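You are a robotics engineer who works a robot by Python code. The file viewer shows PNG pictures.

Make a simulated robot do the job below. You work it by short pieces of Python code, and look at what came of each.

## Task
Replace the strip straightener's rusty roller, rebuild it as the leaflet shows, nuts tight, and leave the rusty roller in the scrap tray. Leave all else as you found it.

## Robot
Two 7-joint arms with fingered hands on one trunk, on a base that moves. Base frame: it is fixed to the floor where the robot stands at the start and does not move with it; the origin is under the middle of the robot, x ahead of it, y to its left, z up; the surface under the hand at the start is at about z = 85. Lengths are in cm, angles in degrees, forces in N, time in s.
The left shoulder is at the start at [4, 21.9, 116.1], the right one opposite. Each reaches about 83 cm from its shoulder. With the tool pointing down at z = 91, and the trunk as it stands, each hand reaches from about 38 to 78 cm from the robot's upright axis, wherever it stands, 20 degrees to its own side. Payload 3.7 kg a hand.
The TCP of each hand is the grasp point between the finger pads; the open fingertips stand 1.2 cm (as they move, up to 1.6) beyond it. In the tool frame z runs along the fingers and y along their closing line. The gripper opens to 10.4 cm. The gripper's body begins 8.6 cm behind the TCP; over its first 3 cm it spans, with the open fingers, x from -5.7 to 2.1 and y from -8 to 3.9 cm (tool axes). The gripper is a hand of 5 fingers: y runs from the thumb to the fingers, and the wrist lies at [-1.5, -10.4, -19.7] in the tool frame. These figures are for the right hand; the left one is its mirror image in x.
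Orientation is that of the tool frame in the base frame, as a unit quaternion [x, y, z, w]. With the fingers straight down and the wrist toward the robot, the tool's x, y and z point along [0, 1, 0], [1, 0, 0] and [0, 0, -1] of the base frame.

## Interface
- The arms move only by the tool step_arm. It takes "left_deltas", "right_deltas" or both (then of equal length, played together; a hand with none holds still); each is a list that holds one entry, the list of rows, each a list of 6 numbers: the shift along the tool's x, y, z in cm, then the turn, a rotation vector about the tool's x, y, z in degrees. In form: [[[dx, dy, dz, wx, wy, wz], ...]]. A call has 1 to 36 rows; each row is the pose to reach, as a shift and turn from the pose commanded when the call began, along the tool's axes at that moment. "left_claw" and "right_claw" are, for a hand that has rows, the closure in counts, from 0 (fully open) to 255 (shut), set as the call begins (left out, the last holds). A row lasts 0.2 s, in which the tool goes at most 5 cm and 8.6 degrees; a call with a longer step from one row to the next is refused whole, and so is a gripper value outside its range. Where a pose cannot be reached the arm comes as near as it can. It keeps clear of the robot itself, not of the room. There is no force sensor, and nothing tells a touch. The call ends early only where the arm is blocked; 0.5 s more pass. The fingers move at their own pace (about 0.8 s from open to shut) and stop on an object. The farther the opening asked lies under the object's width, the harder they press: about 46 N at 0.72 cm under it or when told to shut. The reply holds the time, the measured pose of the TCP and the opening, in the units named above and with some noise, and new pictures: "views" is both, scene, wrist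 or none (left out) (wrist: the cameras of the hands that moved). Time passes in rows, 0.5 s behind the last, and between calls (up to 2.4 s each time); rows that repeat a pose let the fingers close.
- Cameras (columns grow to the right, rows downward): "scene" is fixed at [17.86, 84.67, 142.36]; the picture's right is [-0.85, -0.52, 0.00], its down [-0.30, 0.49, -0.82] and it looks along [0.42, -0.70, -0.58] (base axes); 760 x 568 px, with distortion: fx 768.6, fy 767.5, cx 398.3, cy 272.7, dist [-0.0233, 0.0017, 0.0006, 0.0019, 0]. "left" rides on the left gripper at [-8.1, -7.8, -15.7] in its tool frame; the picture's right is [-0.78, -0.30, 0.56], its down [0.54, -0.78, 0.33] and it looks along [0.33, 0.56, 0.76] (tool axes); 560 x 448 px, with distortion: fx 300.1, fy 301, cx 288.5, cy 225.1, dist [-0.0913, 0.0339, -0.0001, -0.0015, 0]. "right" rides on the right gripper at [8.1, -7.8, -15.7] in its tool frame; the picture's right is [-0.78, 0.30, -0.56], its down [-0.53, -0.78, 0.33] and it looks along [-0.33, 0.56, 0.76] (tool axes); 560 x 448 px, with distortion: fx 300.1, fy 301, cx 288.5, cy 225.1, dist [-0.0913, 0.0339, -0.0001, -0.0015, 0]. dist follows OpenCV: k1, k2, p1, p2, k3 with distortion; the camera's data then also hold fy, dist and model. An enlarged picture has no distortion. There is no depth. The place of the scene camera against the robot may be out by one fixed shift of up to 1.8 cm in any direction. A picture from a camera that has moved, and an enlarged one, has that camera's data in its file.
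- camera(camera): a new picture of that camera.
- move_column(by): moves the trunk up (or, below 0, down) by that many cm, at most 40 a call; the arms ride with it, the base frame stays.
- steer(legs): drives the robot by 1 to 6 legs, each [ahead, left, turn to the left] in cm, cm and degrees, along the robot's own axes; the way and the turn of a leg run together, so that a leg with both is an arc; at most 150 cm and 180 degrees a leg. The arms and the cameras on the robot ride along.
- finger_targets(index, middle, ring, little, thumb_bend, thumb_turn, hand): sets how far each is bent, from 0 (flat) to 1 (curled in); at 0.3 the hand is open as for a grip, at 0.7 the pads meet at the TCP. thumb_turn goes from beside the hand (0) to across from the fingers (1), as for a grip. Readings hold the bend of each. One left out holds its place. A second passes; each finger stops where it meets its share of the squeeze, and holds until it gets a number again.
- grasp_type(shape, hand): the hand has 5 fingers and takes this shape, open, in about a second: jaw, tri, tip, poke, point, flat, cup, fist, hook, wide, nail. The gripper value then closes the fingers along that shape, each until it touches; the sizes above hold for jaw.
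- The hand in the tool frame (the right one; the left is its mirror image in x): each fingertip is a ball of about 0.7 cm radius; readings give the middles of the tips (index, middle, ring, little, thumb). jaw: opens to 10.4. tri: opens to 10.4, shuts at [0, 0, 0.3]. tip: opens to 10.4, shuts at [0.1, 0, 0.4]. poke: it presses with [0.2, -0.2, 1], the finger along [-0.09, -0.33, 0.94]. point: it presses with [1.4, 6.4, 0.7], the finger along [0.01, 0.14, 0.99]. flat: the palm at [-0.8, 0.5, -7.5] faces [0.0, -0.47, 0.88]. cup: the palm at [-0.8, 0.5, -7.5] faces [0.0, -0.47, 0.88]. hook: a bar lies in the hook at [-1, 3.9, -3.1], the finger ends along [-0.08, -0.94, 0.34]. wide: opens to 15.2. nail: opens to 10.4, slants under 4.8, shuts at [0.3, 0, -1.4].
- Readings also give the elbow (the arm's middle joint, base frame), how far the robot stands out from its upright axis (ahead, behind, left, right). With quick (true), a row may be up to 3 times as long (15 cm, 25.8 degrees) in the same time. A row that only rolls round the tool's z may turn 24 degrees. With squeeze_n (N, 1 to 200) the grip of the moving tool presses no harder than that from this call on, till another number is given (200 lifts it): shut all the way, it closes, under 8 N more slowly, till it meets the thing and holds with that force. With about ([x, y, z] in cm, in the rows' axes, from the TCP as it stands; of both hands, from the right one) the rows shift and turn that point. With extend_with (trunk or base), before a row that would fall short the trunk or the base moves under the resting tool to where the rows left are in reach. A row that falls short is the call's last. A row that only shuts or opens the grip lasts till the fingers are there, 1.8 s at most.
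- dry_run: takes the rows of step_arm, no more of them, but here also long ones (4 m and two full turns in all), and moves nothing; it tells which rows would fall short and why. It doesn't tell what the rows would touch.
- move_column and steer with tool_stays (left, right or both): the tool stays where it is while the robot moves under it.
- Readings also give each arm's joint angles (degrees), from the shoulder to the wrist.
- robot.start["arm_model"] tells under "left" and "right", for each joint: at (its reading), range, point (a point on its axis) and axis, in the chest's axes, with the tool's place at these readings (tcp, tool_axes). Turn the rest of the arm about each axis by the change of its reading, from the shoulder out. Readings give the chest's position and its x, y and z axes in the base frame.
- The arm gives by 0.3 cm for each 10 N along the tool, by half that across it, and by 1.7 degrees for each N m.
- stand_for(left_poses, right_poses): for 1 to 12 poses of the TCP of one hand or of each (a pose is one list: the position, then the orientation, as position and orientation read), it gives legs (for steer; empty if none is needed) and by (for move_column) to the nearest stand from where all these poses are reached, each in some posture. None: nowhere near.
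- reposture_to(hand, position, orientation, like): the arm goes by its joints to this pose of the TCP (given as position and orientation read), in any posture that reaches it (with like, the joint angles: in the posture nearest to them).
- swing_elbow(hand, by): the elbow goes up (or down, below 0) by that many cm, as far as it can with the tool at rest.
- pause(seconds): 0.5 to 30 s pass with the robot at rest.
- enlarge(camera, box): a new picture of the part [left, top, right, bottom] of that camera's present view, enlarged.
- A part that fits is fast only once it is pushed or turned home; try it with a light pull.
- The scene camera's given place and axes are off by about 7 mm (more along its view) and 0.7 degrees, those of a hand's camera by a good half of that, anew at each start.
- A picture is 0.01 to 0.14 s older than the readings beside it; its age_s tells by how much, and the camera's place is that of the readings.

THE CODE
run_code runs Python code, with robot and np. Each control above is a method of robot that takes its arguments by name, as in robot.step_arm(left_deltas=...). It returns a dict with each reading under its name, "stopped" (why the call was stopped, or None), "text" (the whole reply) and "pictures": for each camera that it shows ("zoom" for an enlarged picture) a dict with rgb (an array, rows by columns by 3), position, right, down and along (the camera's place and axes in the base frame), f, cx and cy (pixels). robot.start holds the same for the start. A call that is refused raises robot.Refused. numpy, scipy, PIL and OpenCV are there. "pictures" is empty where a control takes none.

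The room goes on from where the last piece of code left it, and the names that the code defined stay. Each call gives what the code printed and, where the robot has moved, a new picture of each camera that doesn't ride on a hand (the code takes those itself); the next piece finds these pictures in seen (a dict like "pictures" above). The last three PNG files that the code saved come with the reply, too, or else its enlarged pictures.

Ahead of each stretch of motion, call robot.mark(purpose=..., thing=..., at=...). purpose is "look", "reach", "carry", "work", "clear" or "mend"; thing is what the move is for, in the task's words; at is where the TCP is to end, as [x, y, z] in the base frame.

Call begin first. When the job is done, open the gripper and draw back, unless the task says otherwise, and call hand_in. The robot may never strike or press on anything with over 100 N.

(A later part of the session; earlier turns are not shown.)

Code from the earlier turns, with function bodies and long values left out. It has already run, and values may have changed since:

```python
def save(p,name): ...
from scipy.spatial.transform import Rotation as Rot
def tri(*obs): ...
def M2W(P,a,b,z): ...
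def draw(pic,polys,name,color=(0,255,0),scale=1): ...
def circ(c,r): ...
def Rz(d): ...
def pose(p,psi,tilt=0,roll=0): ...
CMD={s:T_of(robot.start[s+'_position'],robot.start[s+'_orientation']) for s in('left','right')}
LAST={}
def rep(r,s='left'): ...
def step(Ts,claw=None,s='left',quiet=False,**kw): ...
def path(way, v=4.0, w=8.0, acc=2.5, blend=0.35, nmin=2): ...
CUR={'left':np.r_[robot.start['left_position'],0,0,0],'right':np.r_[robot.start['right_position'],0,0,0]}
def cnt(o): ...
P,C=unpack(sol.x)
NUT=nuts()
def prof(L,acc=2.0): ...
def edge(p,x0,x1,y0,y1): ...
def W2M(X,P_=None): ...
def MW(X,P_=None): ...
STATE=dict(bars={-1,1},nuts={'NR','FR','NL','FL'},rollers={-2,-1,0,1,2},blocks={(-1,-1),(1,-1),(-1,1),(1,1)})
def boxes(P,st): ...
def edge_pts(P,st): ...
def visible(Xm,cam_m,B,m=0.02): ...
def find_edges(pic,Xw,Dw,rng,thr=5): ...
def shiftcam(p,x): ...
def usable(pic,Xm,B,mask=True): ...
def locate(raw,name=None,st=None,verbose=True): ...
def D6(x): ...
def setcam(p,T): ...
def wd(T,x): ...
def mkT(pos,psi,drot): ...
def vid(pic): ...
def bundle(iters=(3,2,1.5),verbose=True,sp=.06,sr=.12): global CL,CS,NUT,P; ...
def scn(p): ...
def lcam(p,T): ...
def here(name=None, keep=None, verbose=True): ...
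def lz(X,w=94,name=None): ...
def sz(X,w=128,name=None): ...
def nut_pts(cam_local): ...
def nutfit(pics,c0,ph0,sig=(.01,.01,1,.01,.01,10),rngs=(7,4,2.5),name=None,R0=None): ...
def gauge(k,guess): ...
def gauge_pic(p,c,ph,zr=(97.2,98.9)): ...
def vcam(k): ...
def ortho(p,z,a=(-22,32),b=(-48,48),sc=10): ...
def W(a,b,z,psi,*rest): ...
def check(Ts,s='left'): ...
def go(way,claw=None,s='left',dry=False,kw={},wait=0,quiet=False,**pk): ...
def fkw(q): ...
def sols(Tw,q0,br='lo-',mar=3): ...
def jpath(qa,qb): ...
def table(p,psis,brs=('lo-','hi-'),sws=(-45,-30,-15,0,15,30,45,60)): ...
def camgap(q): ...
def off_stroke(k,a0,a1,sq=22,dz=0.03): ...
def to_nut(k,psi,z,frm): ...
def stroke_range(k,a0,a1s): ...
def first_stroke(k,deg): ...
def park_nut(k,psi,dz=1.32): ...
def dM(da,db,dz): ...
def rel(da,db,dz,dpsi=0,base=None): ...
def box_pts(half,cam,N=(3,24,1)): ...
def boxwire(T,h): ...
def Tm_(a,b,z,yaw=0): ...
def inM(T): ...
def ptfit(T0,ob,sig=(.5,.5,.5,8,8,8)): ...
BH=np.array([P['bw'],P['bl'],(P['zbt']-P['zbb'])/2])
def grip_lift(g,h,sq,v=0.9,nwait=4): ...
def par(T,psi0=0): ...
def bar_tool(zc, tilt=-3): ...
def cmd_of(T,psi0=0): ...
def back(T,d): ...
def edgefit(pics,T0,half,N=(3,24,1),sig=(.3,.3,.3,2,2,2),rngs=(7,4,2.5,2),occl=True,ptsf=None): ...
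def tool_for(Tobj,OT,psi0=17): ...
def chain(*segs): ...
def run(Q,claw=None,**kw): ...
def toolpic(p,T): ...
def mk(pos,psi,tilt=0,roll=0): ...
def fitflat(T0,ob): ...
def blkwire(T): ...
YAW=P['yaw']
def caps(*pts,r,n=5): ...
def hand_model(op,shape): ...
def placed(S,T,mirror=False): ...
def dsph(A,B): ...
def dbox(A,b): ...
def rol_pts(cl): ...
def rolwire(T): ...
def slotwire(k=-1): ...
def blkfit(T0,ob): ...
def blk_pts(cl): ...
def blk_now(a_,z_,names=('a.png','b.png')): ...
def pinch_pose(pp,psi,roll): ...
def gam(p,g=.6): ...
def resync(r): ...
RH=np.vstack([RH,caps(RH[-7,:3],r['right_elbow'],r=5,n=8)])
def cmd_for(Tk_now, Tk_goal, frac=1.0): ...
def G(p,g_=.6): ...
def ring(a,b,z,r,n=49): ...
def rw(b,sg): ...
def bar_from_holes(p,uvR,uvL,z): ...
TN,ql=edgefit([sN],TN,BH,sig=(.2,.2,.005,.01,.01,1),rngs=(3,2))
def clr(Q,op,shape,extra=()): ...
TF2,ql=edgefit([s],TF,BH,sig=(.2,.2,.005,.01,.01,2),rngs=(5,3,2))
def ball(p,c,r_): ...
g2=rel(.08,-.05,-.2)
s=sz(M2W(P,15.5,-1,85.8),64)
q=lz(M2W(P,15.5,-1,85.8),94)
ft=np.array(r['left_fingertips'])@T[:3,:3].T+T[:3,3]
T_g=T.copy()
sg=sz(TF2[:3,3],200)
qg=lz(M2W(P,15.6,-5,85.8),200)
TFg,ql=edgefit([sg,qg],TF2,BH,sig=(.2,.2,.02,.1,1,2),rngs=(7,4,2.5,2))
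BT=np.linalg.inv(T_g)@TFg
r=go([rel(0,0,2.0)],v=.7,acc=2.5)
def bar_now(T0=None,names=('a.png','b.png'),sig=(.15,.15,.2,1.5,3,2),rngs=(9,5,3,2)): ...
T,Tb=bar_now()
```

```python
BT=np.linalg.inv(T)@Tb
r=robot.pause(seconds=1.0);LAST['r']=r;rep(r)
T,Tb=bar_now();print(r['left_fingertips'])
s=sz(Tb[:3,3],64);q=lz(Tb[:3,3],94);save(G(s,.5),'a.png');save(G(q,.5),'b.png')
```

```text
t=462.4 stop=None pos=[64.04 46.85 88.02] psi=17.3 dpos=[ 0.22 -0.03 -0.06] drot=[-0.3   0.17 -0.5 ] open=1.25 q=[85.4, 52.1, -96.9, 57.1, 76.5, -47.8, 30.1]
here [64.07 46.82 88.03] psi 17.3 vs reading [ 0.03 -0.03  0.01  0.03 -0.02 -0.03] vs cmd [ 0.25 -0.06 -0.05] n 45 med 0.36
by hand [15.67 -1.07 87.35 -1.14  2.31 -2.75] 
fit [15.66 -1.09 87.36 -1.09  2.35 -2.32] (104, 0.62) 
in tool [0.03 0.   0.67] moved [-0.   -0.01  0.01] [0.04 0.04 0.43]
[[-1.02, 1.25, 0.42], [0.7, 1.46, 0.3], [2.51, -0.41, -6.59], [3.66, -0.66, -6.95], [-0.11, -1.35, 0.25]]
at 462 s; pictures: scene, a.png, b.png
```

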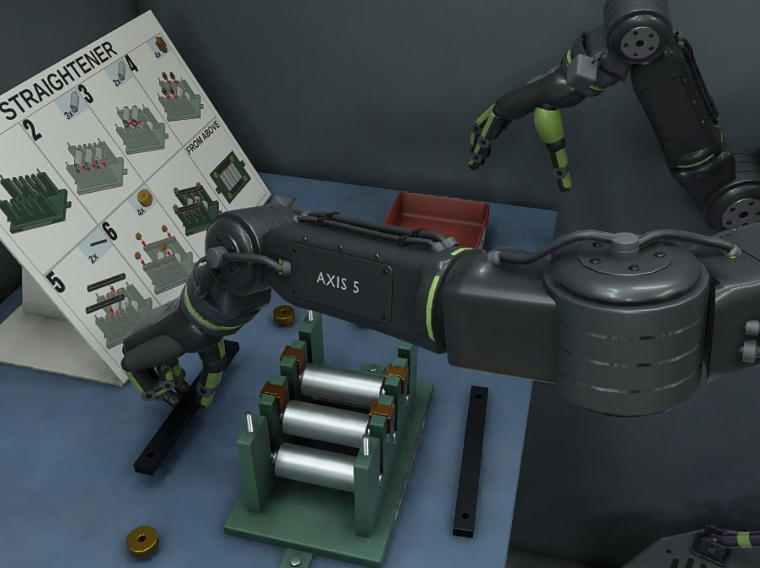

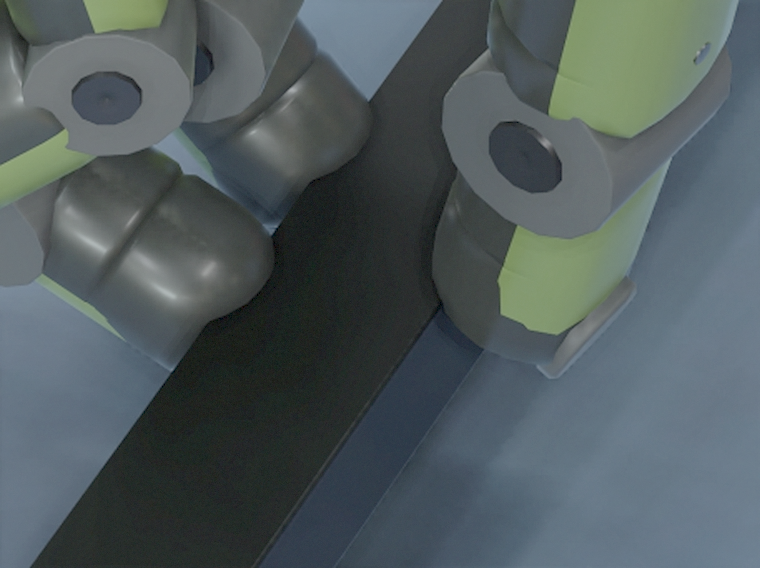

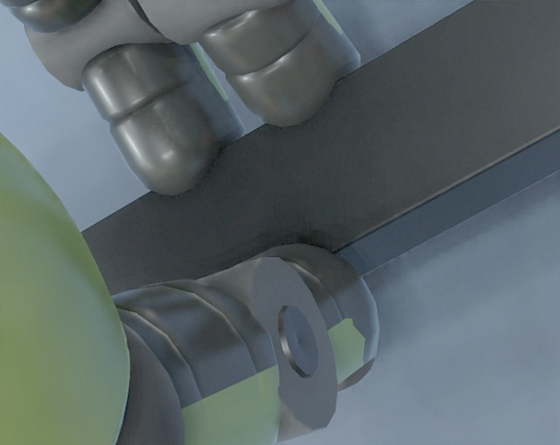

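```python
BT=np.linalg.inv(T)@Tb
gT=cmd_for(Tb,Tm_(P['A'],0,97.0+BH[2]+.6));print(np.round(gT,2))
gT[0]+=.22;gT[1]-=.06   # the hand's offset is smaller over the machine
c=CUR['left'].copy();mid=lambda f:[c[i]+(gT[i]-c[i])*f for i in range(6)]
w1=mid(.12);w1[2]=99.5;w1[3:]=mid(.7)[3:];w2=list(gT);w2[2]=100.2
way=[w1,w2,gT];Q=path([c]+way,v=2,acc=3.5,blend=.4)
for qq in Q: 
    Tq=pose(qq[:3],*qq[3:])@BT;print(inM(Tq)[:3].round(1),end=' ')
r=go(way,v=2,acc=3.5,blend=.4)
T,Tb=bar_now();print(r['left_fingertips'])
for y in(-7.5,7.5): print('hole',W2M((Tb@[0,y,-BH[2],1])[:3]))
```

```text
[53.21 44.64 98.79 20.19 -0.37  1.03]
[15.4 -0.9 87.7] [15.3 -0.9 88.5] [15.2 -0.9 90. ] [15.  -0.9 91.9] [14.7 -0.9 93.9] [14.5 -0.9 95.8] [13.7 -0.8 97.6] [12.1 -0.6 98.8] [10.1 -0.5 99.1] [ 8.2 -0.3 99.3] [ 6.2 -0.1 99.4] [ 4.9  0.  99.3] [ 4.9  0.  98.4] [ 4.9  0.  98.1] t=465.5 stop=None pos=[53.29 44.69 98.89] psi=19.5 dpos=[-0.14  0.11  0.1 ] drot=[-0.01  0.36 -0.64] open=1.28 q=[102.0, 72.7, -98.7, 96.2, 66.2, -66.4, 47.7]
here [53.36 44.6  98.87] psi 19.5 vs reading [ 0.07 -0.09 -0.02 -0.07  0.    0.01] vs cmd [-0.06  0.02  0.08] n 107 med 0.27
by hand [ 4.81  0.06 98.21  0.24  0.15 -0.1 ] 
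fit [ 4.85  0.08 98.27  0.46 -1.38  0.6 ] (42, 0.5) 
in tool [0.05 0.04 0.61] moved [0.03 0.02 0.06] [ 0.23 -1.53  0.71]
[[-0.86, 1.38, 0.33], [0.98, 1.38, 0.31], [2.51, -0.41, -6.59], [3.66, -0.66, -6.95], [-0.11, -1.35, 0.25]]
hole [[ 4.94 -7.42 97.74]]
hole [[ 4.78  7.58 97.86]]
at 466 s; pictures: scene, a.png, b.png
```

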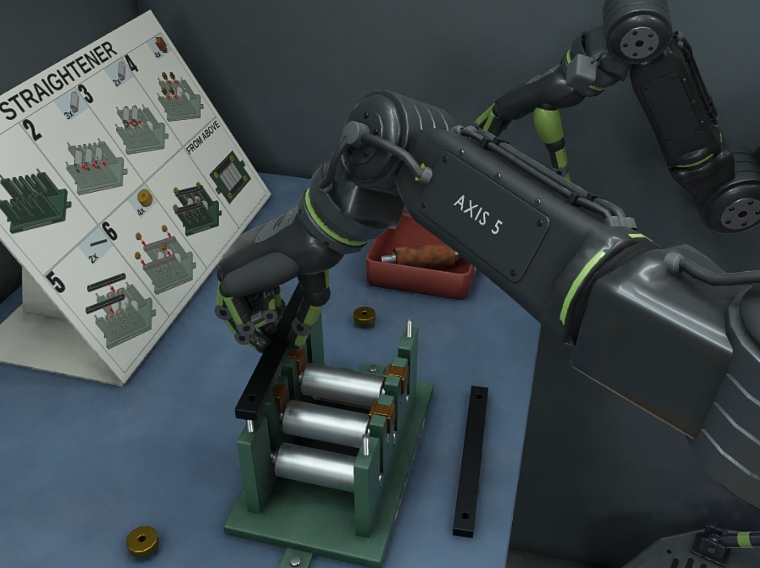

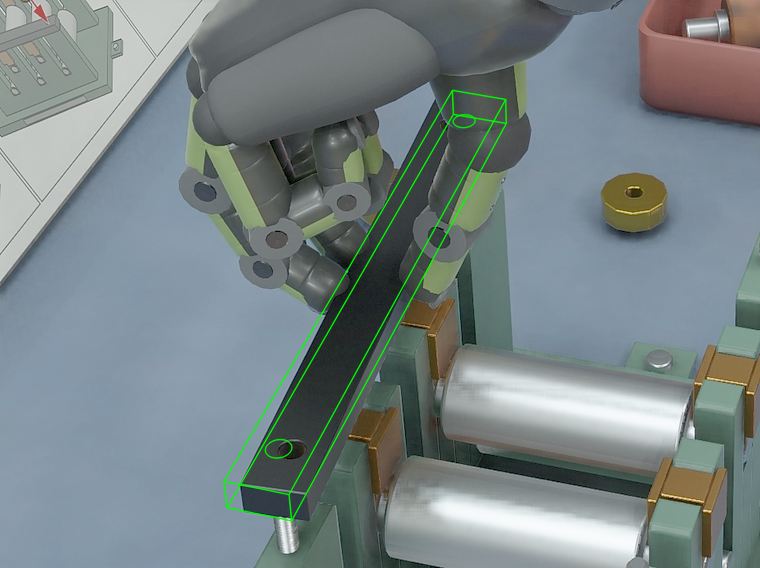

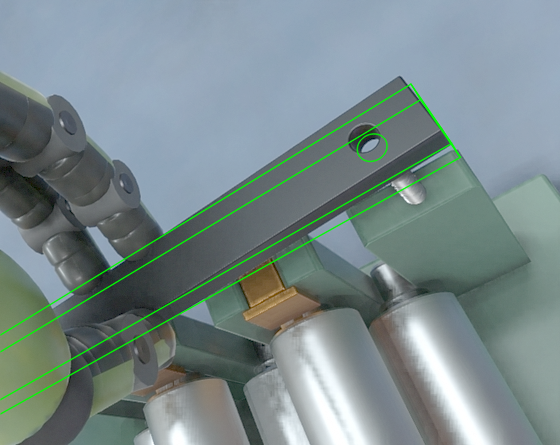

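```python
T0=Tb@D6([0,0,0,0,0,0]);T0=T0.copy();T0[:3,:3]=Rz(2.6)@T0[:3,:3]
BT=np.linalg.inv(T)@T0
T,Tb=bar_now(sig=(.15,.15,.2,1.5,3,3),rngs=(9,5,3,2))
for y in(-7.5,7.5): print('hole',W2M((Tb@[0,y,-BH[2],1])[:3]))
```

```text
here [53.36 44.6  98.87] psi 19.5 vs reading [ 0.07 -0.09 -0.02 -0.07  0.01  0.01] vs cmd [-0.06  0.02  0.08] n 107 med 0.27
by hand [ 4.85  0.08 98.27  0.5  -1.37  3.2 ] 
fit [ 4.84  0.11 98.2   1.19 -0.06  3.62] (102, 0.87) 
in tool [0.08 0.03 0.68] moved [-0.01  0.03 -0.07] [0.74 1.29 0.4 ]
hole [[ 5.31 -7.37 97.57]]
hole [[ 4.37  7.6  97.89]]
at 466 s; pictures: a.png, b.png
```

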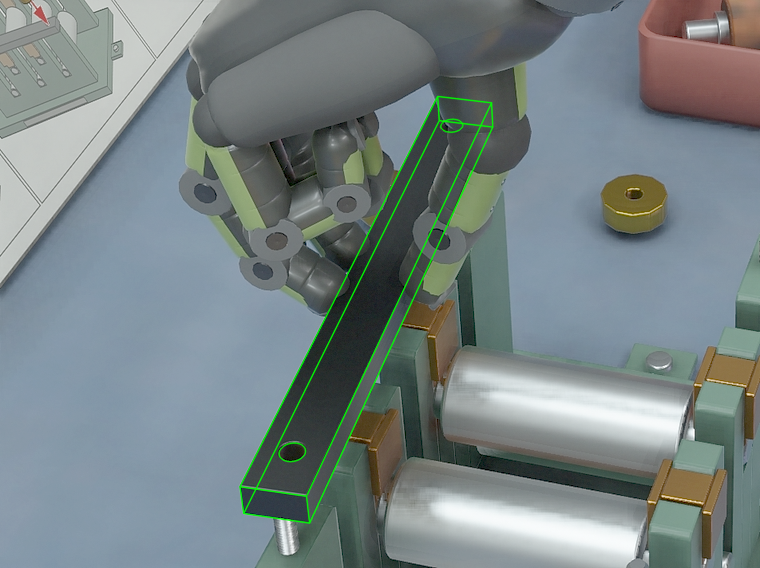

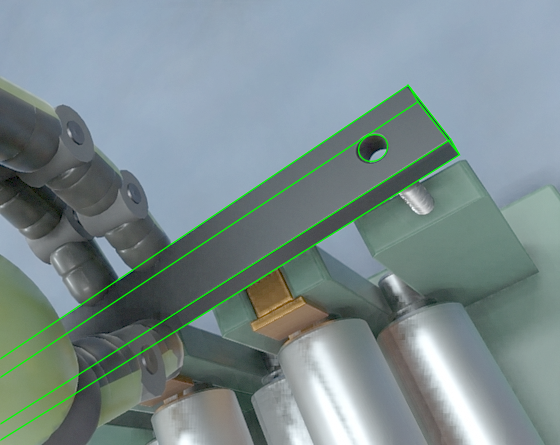

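```python
BT=np.linalg.inv(T)@Tb
def bar_goal(a,zR,pitch,db=0,yaw=0):
    # pose with the right hole's lower mouth at height zR
    Tg=Tm_(a,db,0,yaw)@D6([0,0,0,0,0,0]);Tg[:3,:3]=Tg[:3,:3]@Rot.from_euler('x',pitch,degrees=True).as_matrix()
    Tg[2,3]+=zR-(Tg@[0,-7.5,-BH[2],1])[2];return Tg
def holes(Tb):
    H=[W2M((Tb@[0,y,-BH[2],1])[:3])[0] for y in(-7.5,7.5)];print('holes R',H[0],'L',H[1]);return H
g1=cmd_for(Tb,bar_goal(P['A'],97.17,1.0));print(np.round(np.array(g1)-CUR['left'],2))
r=go([g1],v=.5,w=3)
T,Tb=bar_now(sig=(.15,.15,.2,1.5,3,3),rngs=(14,9,5,3,2));H=holes(Tb);print(r['left_fingertips'],r['left_bend'])
```

```text
[ 0.08 -0.08 -0.43 -3.62  0.1  -0.19]
t=466.8 stop=None pos=[53.6  44.46 98.45] psi=16.3 dpos=[ 0.09 -0.04  0.09] drot=[-0.4   0.1  -0.31] open=1.31 q=[101.2, 73.1, -98.5, 95.2, 68.3, -63.8, 43.6]
here [53.57 44.49 98.47] psi 16.2 vs reading [-0.03  0.03  0.02 -0.02  0.12 -0.01] vs cmd [ 0.07 -0.01  0.11] n 92 med 0.25
by hand [ 5.01 -0.07 97.79  0.6  -0.03  0.31] 
fit [ 5.03 -0.02 97.78  0.63  0.17  0.45] (99, 0.76) 
in tool [0.13 0.05 0.69] moved [ 0.02  0.06 -0.02] [0.03 0.2  0.14]
holes R [ 5.09 -7.51 97.22] L [ 4.97  7.49 97.39]
[[-0.88, 1.49, 0.35], [0.98, 1.38, 0.31], [2.51, -0.41, -6.59], [3.66, -0.66, -6.95], [0.04, -1.35, 0.2]] [0.65, 0.66, 1.0, 1.0, 0.65, 1.0]
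at 467 s; pictures: scene, a.png, b.png
```

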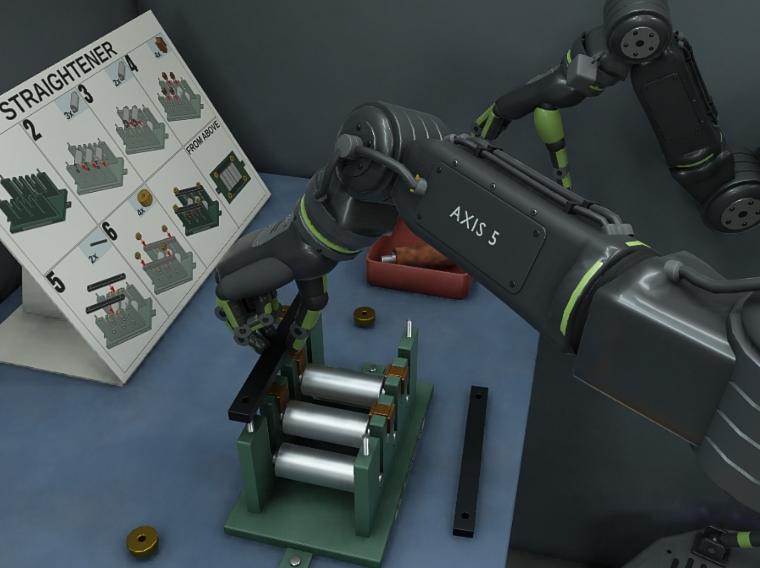

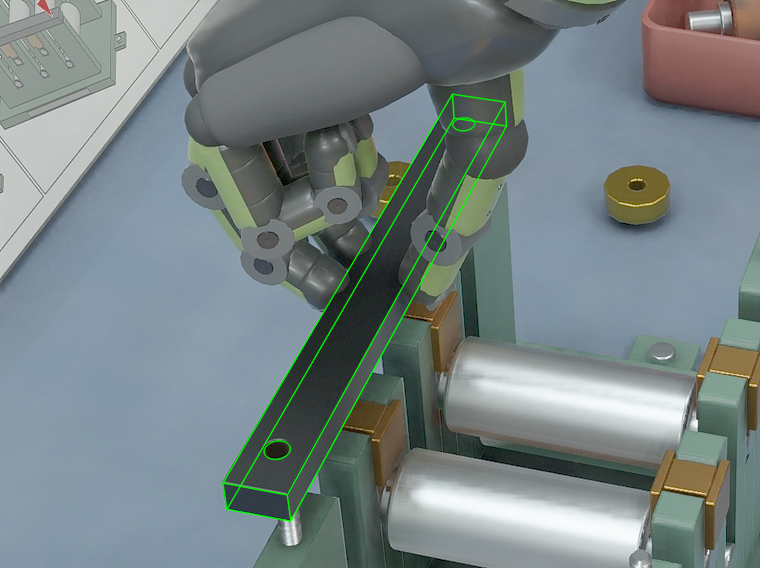

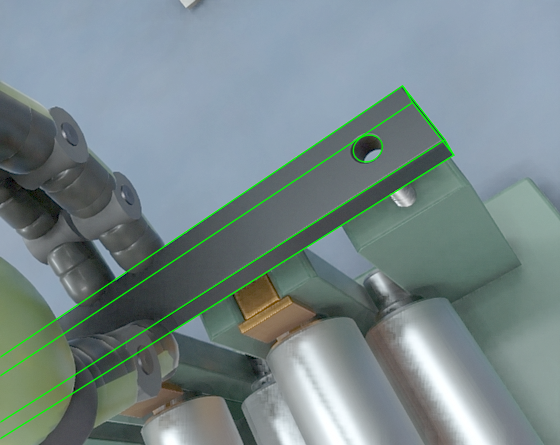

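```python
for k in NUT: print(k,W2M(NUT[k]))
def stud(a,b): return [circ(M2W(P,a,b,95.07),.29),[M2W(P,a,b,95.07),M2W(P,a,b,97)],circ(M2W(P,a,b,97),.175)]
def ends(Tb,a,names=('a.png','b.png')):
    s=sz(M2W(P,a,7.5,96.8),70);q=lz(M2W(P,a,-7.5,96.8),94)
    hl=[(circ((Tb@[0,y,BH[2],1])[:3],.34),(255,0,0)) for y in(-7.5,7.5)]
    draw(G(s,.55),boxwire(Tb,BH)+hl+stud(a,7.503),names[0]);draw(G(q,.55),boxwire(Tb,BH)+hl+stud(a,-7.503),names[1])
ends(Tb,P['A'])
```

```text
NR [[-4.9  -7.5  97.42]]
FR [[ 4.9  -7.5  97.42]]
NL [[-4.9   7.5  97.42]]
FL [[ 4.9   7.5  97.42]]
at 467 s; pictures: a.png, b.png
```

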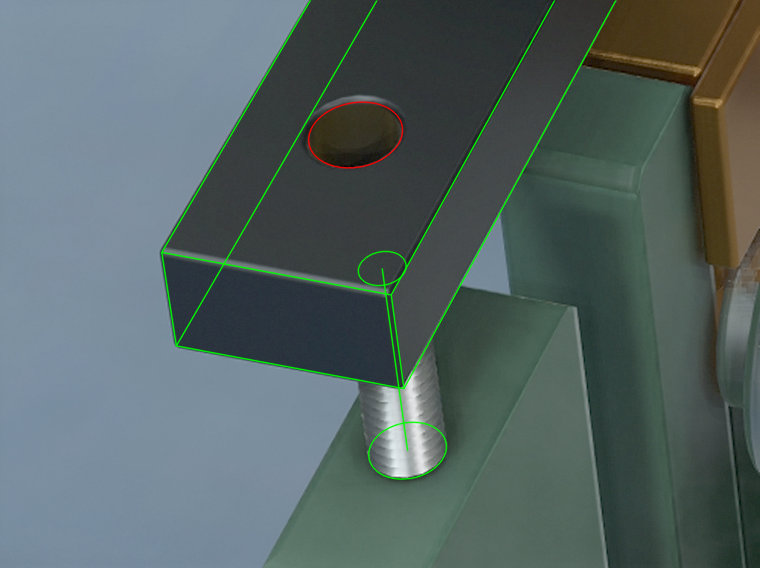

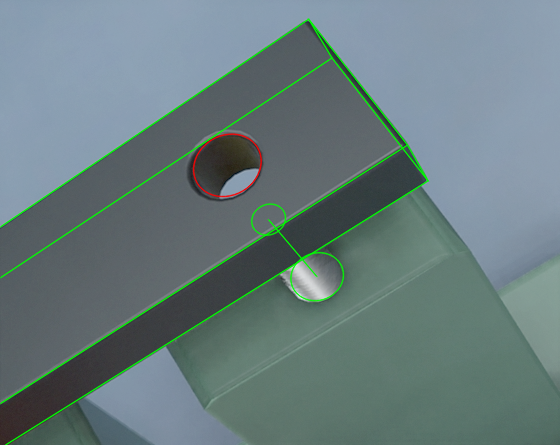

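```python
BT=np.linalg.inv(T)@Tb
g1=cmd_for(Tb,bar_goal(P['A'],97.12,.6));g2=cmd_for(Tb,bar_goal(P['A'],96.62,.4))
r=go([g1,g2],v=.2,w=2,blend=.2)
T,Tb=bar_now(sig=(.15,.15,.2,1.5,3,3),rngs=(14,9,5,3,2));H=holes(Tb);print(r['left_fingertips'],r['left_bend'])
ends(Tb,P['A'])
```

```text
t=468.3 stop=None pos=[53.36 44.41 97.72] psi=15.8 dpos=[-0.01 -0.07 -0.01] drot=[-0.03  0.03 -0.27] open=1.33 q=[100.2, 73.6, -98.7, 95.9, 67.4, -62.4, 43.9]
here [53.44 44.47 97.75] psi 15.8 vs reading [ 0.08  0.06  0.03 -0.03  0.03 -0.06] vs cmd [ 0.07 -0.01  0.03] n 94 med 0.29
by hand [ 4.9   0.   97.06  0.69 -0.26 -0.01] 
fit [ 4.87  0.06 97.11  0.04  0.24 -0.6 ] (95, 0.85) 
in tool [0.19 0.02 0.65] moved [-0.03  0.05  0.05] [-0.66  0.5  -0.59]
holes R [ 4.79 -7.44 96.63] L [ 4.94  7.56 96.64]
[[-0.71, 1.49, 0.38], [0.98, 1.38, 0.31], [2.51, -0.41, -6.59], [3.66, -0.66, -6.95], [0.04, -1.35, 0.2]] [0.65, 0.66, 1.0, 1.0, 0.65, 1.0]
at 468 s; pictures: scene, a.png, b.png
```

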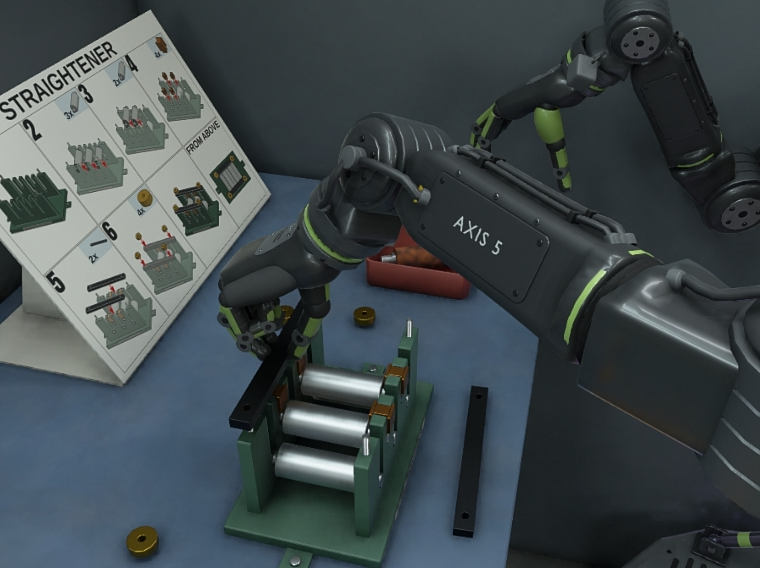

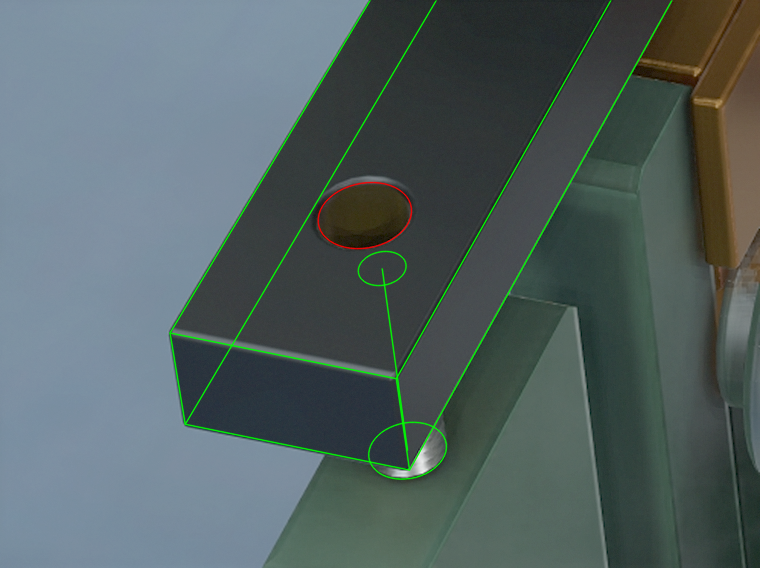

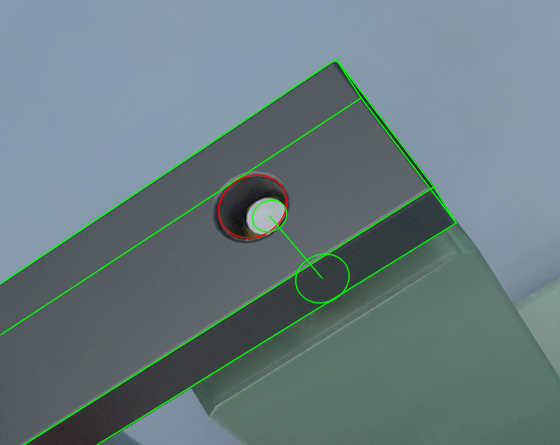

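```python
BT=np.linalg.inv(T)@Tb
g2=cmd_for(Tb,bar_goal(P['A'],95.04,0,db=.02,yaw=-.2))
r=go([g2],v=.5,w=2)
T,Tb=bar_now(sig=(.15,.15,.2,1.5,3,3),rngs=(9,5,3,2));H=holes(Tb);print(r['left_fingertips'],r['left_bend'])
ends(Tb,P['A'])
```

```text
t=469.7 stop=None pos=[53.46 44.37 96.17] psi=15.8 dpos=[ 0.06 -0.08  0.04] drot=[-0.06  0.27 -0.67] open=1.33 q=[98.4, 73.6, -99.1, 96.1, 66.1, -60.5, 45.1]
here [53.47 44.42 96.22] psi 15.8 vs reading [ 0.01  0.05  0.05 -0.05  0.05 -0.01] vs cmd [ 0.06 -0.03  0.09] n 79 med 0.29
by hand [ 4.89  0.   95.58  0.03  0.27 -0.54] 
fit [ 4.9   0.01 95.59 -0.34  0.04 -0.47] (97, 0.81) 
in tool [0.2  0.03 0.64] moved [0.01 0.01 0.01] [-0.37 -0.23  0.07]
holes R [ 4.84 -7.49 95.16] L [ 4.96  7.51 95.07]
[[-0.71, 1.49, 0.38], [0.98, 1.38, 0.31], [2.51, -0.41, -6.59], [3.66, -0.66, -6.95], [0.14, -1.26, 0.22]] [0.65, 0.66, 1.0, 1.0, 0.65, 1.0]
at 470 s; pictures: scene, a.png, b.png
```

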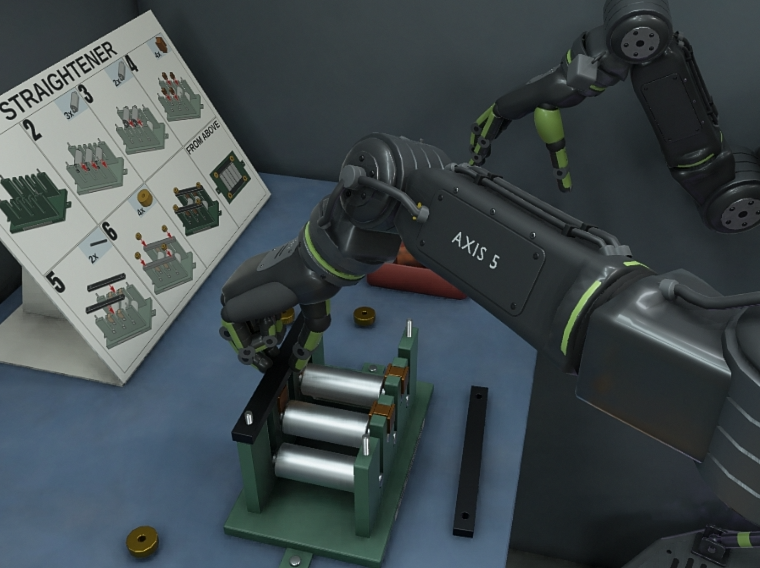

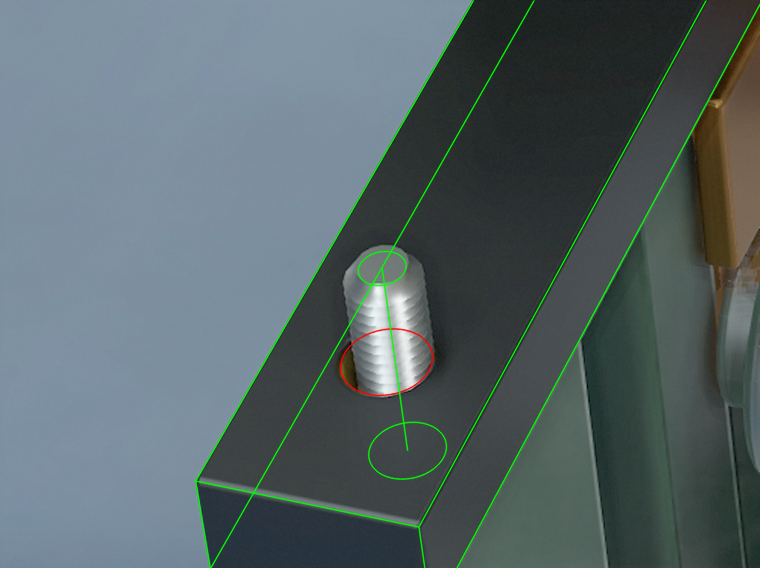

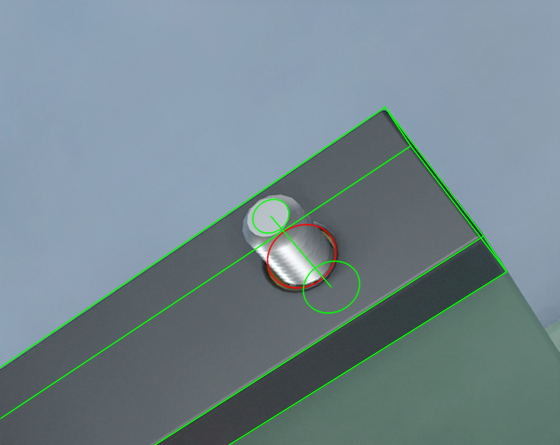

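```python
STATE['bars'].add(1);print(STATE);BX=boxes(P,STATE);print([k for k in BX if k[0]=='bar'])
m=inM(TN);psN=YAW+m[5]+.5
c=CUR['left'].copy()
way=[rel(-.3,0,3.6),W(-12.5,-2.6,100.5,psN),W(m[0]-1.6,m[1],92,psN),W(m[0]-.1,m[1],87.6,psN),W(m[0]+.05,m[1],86.55,psN)]
Q=path([c]+way,v=3.5,acc=3,blend=.4)
for qq,d in zip(Q,clr(Q,2.9,'tri')): print(W2M(qq[:3])[0].round(1),d, round(dsph(placed(hand_model(2.9,'tri'),pose(qq[:3],*qq[3:])),RH),1))
go(way,dry=True,v=3.5,acc=3,blend=.4)
```

```text
{'bars': {1}, 'nuts': set(), 'rollers': {0, 1, 2, -1, -2}, 'blocks': {(-1, 1), (1, 1), (1, -1), (-1, -1)}}
[('bar', 1)]
[ 4.8 -0.1 96.7] (np.float64(0.35), ('bar', 1)) 18.8
[ 4.6 -0.1 98.4] (np.float64(1.41), ('bar', 1)) 18.6
[ 2.6 -0.4 99.8] (np.float64(2.67), ('bar', 1)) 17.4
[ -0.7  -0.9 100. ] (np.float64(3.65), ('bar', 1)) 15.4
[ -4.   -1.4 100.1] (np.float64(4.0), 0) 13.8
[ -7.3  -1.9 100.3] (np.float64(4.05), 0) 12.6
[-10.6  -2.4 100.2] (np.float64(4.69), ('blk', -1, -1)) 11.9
[-12.9  -2.7  98. ] (np.float64(4.11), ('blk', -1, -1)) 11.6
[-13.5  -2.9  94.8] (np.float64(2.84), ('blk', -1, -1)) 12.0
[-13.6  -3.   91.4] (np.float64(1.86), ('blk', -1, -1)) 12.9
[-12.8  -3.   88.8] (np.float64(1.25), 0) 13.9
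[-12.4  -3.   87.2] (np.float64(0.8), 0) 14.7
[-12.3  -3.   86.6] (np.float64(0.72), 0) 15.0
13 every row is in reach
at 470 s; pictures: scene
```

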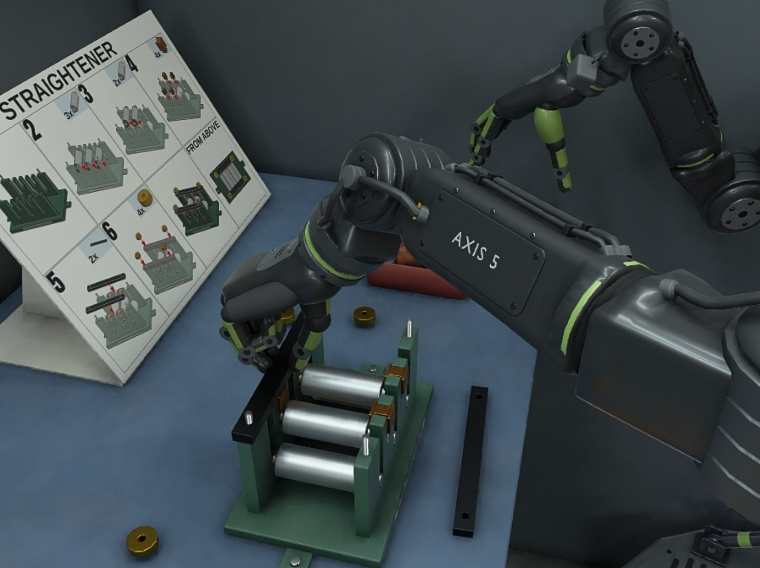

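```python
robot.mark(purpose='clear',thing='far bar',at=[float(v) for v in way[0][:3]])
r=step([CMD['left']],cnt(2.9))
robot.mark(purpose='reach',thing='near bar',at=[float(v) for v in M2W(P,m[0],m[1],86.1)])
r=go(way,v=3.5,acc=3,blend=.4)
T=here();X=TN[:3,3];s=sz(X,200);q=lz(X,160)
print(r['left_fingertips']);ft=np.array(r['left_fingertips'])@T[:3,:3].T+T[:3,3];print('tips',W2M(ft),'tcp',W2M(T[:3,3]))
draw(G(s),boxwire(TN,BH),'a.png');draw(G(q,.6),boxwire(TN,BH),'b.png')
s2=sz(M2W(P,4.9,0,95.5),250);TFs,ql=edgefit([s2],Tm_(P['A'],0,95.55),BH,sig=(.1,.1,.1,.5,1,.5),rngs=(4,2.5,2),occl=False);print('far bar',inM(TFs),ql)
```

```text
t=471.0 stop=None pos=[53.4  44.38 96.22] psi=16.3 dpos=[-0.   -0.07  0.09] drot=[-0.23  0.25 -0.26] open=3.05 q=[98.3, 73.6, -99.1, 96.2, 65.8, -60.7, 45.8]
t=474.1 stop=None pos=[38.03 36.67 86.77] psi=21.9 dpos=[0.06 0.08 0.17] drot=[ 0.    0.   -0.57] open=3.07 q=[83.6, 87.8, -104.5, 133.4, 37.0, -65.8, 82.5]
here [37.91 36.72 86.7 ] psi 21.8 vs reading [-0.12  0.05 -0.07  0.    0.17 -0.1 ] vs cmd [-0.06  0.14  0.1 ] n 175 med 0.33
[[-0.78, 2.15, 0.37], [0.91, 2.08, 0.33], [2.55, -0.67, -5.47], [3.6, -0.82, -6.18], [0.03, -2.29, 0.34]]
tips [[-10.1   -3.44  86.32]
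 [-10.29  -1.76  86.37]
 [-13.14  -0.32  92.18]
 [-13.36   0.71  92.89]
 [-14.59  -2.95  86.37]] tcp [[-12.3   -2.81  86.7 ]]
far bar [ 4.9   0.05 95.59 -0.03 -1.16 -0.34] (84, 0.89)
at 474 s; pictures: scene, a.png, b.png
```

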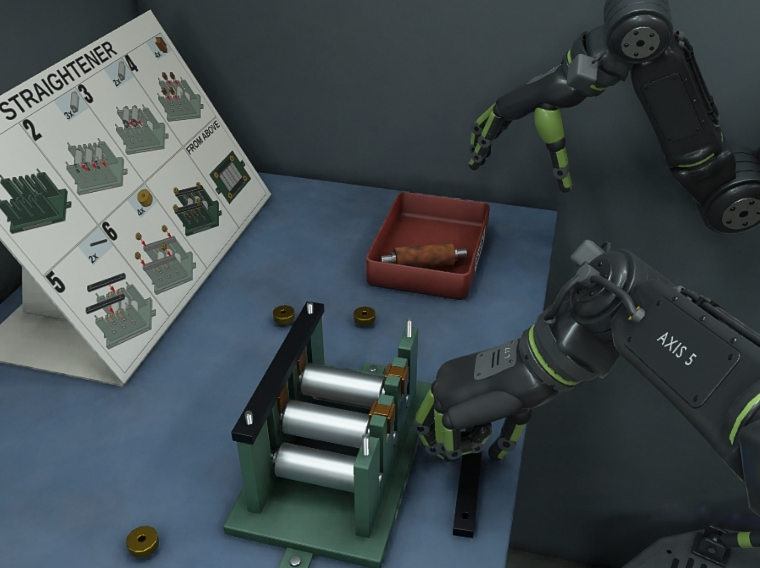

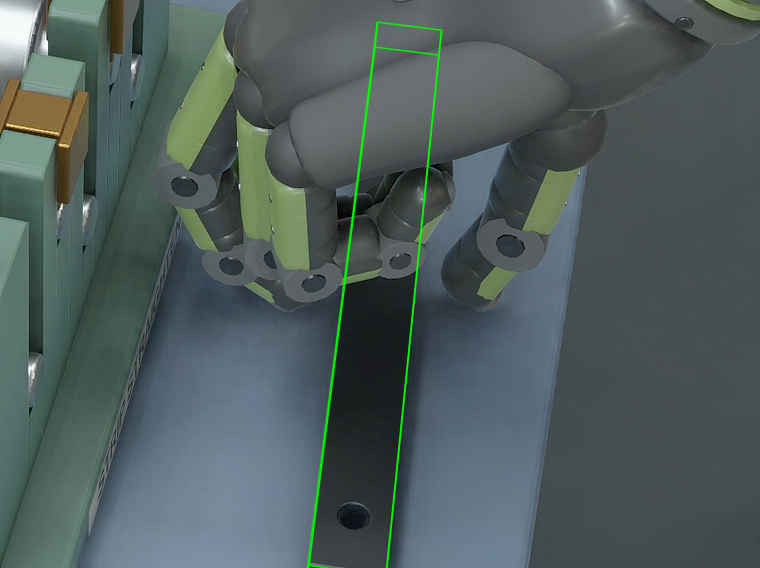

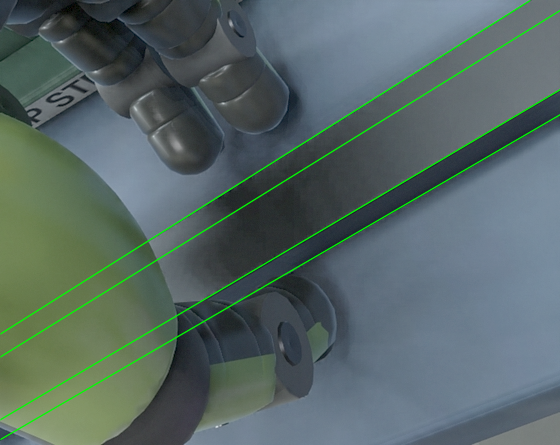

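```python
r=go([rel(0,-.1,-.66)],claw=cnt(2.4),v=.3)
r=step([CMD['left']],cnt(0.9),squeeze_n=25)
T=here();s=sz(X,64);q=lz(X,94)
print(r['left_fingertips']);ft=np.array(r['left_fingertips'])@T[:3,:3].T+T[:3,3];print('tips',W2M(ft))
sg=sz(X,220);qg=lz((TN@[0,-4.5,0,1])[:3],200)
TNg,ql=edgefit([sg,qg],TN,BH,sig=(.2,.2,.02,.1,1,2),rngs=(7,4,2.5,2));print('on table',inM(TNg),ql)
BT=np.linalg.inv(T)@TNg;print('bar in tool',BT[:3,3])
draw(G(s,.5),[ball(s,ft[i],.7) for i in(0,1,4)]+boxwire(TNg,BH),'a.png');draw(G(q,.5),[ball(q,ft[i],.7) for i in(0,1,4)]+boxwire(TNg,BH),'b.png');0
```

```text
t=475.8 stop=None pos=[37.95 36.75 86.31] psi=21.9 dpos=[-0.05  0.26  0.37] drot=[-0.19  0.13 -0.57] open=2.43 q=[82.8, 87.2, -104.8, 132.8, 36.2, -65.3, 83.2]
t=477.1 stop=None pos=[37.93 36.55 86.17] psi=21.9 dpos=[-0.07  0.06  0.23] drot=[-0.19  0.13 -0.57] open=1.27 q=[82.7, 87.2, -104.9, 132.8, 36.0, -65.3, 83.4]
here [37.94 36.61 86.21] psi 21.8 vs reading [ 0.01  0.06  0.04  0.05  0.13 -0.1 ] vs cmd [-0.06  0.12  0.27] n 174 med 0.34
[[-1.01, 1.27, 0.32], [0.8, 1.37, 0.31], [2.55, -0.63, -6.09], [3.63, -0.75, -6.67], [-0.05, -1.39, 0.31]]
tips [[-10.97  -3.84  85.88]
 [-11.    -2.03  85.89]
 [-13.09  -0.42  92.3 ]
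 [-13.29   0.65  92.88]
 [-13.7   -3.08  85.9 ]]
on table [-12.33  -2.98  85.51  -0.05  -0.03   3.58] (88, 0.74)
bar in tool [-0.05 -0.02  0.7 ]
at 477 s; pictures: scene, a.png, b.png
```

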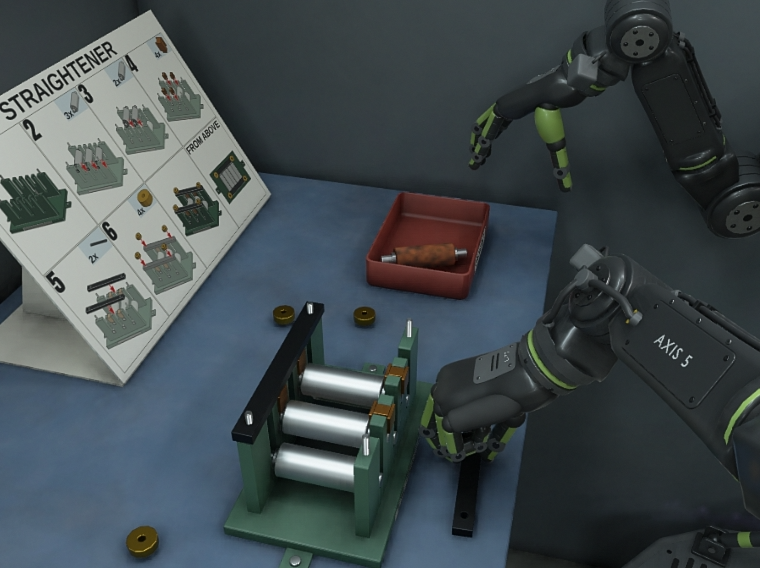

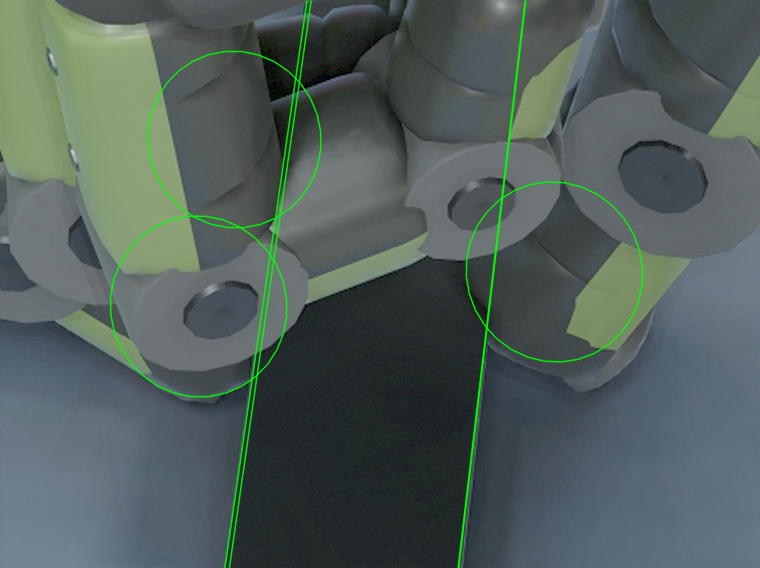

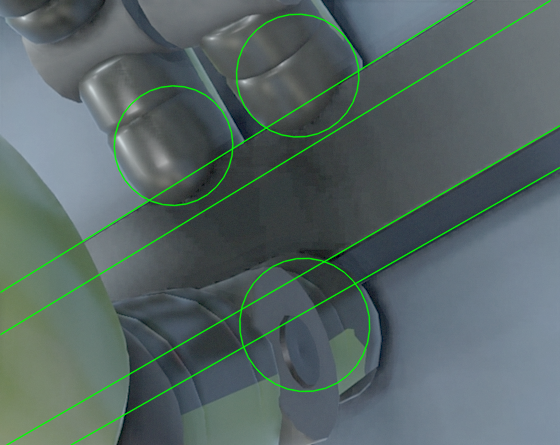

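```python
robot.mark(purpose='carry',thing='near bar',at=[float(v) for v in M2W(P,-4.9,0,96.2)])
r=go([rel(0,0,.8),rel(-.4,0,2.2)],v=.7,acc=2.5)
T,Tb=bar_now(sig=(.15,.15,.2,1.5,3,3),rngs=(14,9,5,3,2));print(r['left_fingertips'])
```

```text
t=478.7 stop=None pos=[37.48 36.45 88.08] psi=21.9 dpos=[-0.13  0.08 -0.06] drot=[ 0.    0.   -0.57] open=1.22 q=[84.4, 88.8, -102.4, 135.1, 39.5, -68.0, 81.1]
here [37.55 36.46 88.13] psi 21.7 vs reading [ 0.07  0.01  0.05 -0.    0.17 -0.15] vs cmd [-0.07  0.09 -0.01] n 186 med 0.37
by hand [-12.75  -3.01  87.43   0.05  -0.16   3.53] 
fit [-12.71  -2.95  87.37   0.56   0.47   4.9 ] (65, 0.89) 
in tool [-0.    0.02  0.76] moved [ 0.04  0.05 -0.06] [0.53 0.61 1.37]
[[-0.81, 1.28, 0.4], [0.8, 1.37, 0.31], [2.55, -0.54, -6.5], [3.7, -0.62, -7.01], [-0.05, -1.39, 0.31]]
at 479 s; pictures: scene, a.png, b.png
```

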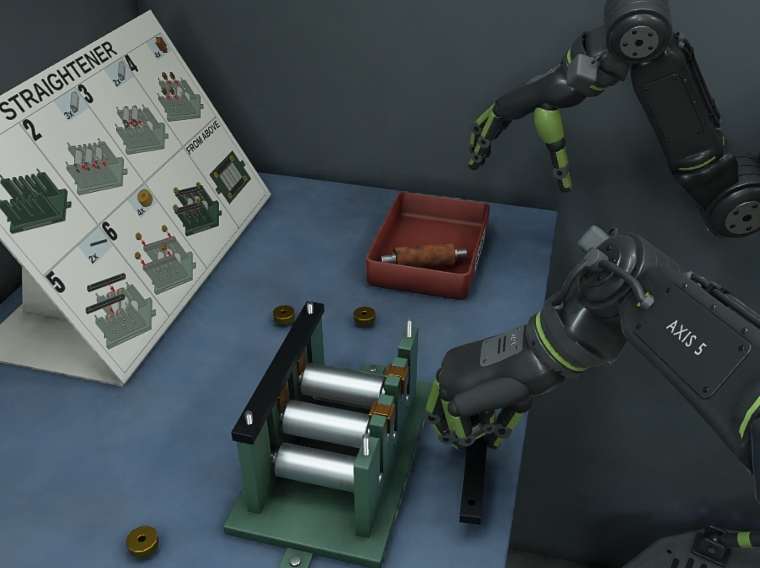

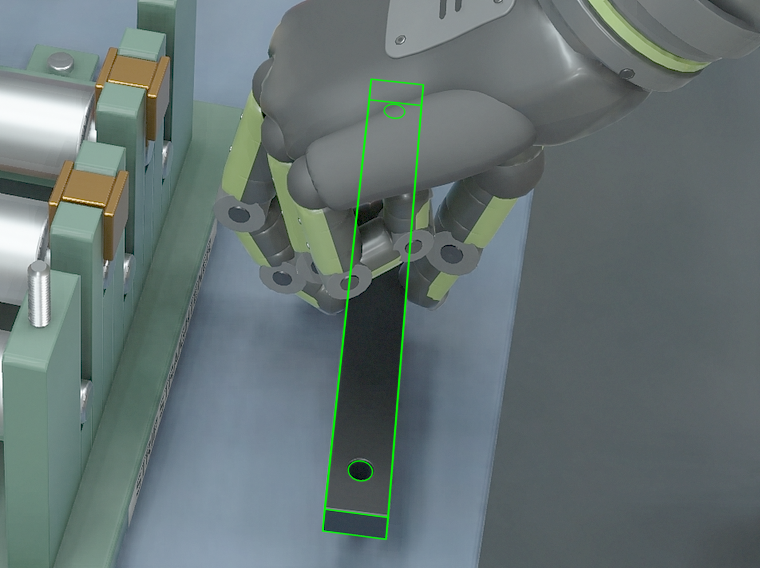

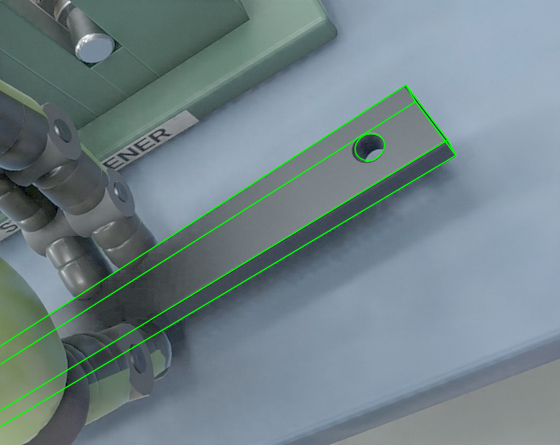

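```python
BT=np.linalg.inv(T)@Tb
r=go([rel(-.4,.3,2.2,dpsi=-1)],v=.8,acc=2.5)
T,Tb=bar_now(sig=(.15,.15,.2,1.5,3,3),rngs=(14,9,5,3,2));print(r['left_fingertips'])
```

```text
t=480.4 stop=None pos=[37.16 36.61 90.26] psi=21.3 dpos=[ 0.02  0.08 -0.08] drot=[-0.28  0.19 -0.08] open=1.28 q=[86.5, 91.0, -99.4, 136.7, 44.2, -69.7, 77.2]
here [37.18 36.67 90.34] psi 21.2 vs reading [ 0.02  0.06  0.08  0.12  0.1  -0.13] vs cmd [ 0.03  0.14 -0.  ] n 191 med 0.30
by hand [-13.    -2.64  89.58   0.46   0.63   4.41] 
fit [-13.08  -2.57  89.63   0.94   1.04   6.68] (92, 0.88) 
in tool [ 0.08 -0.05  0.7 ] moved [-0.07  0.08  0.05] [0.49 0.4  2.26]
[[-0.81, 1.28, 0.4], [1.12, 1.32, 0.29], [2.55, -0.54, -6.5], [3.7, -0.62, -7.01], [-0.05, -1.39, 0.31]]
at 480 s; pictures: scene, a.png, b.png
```

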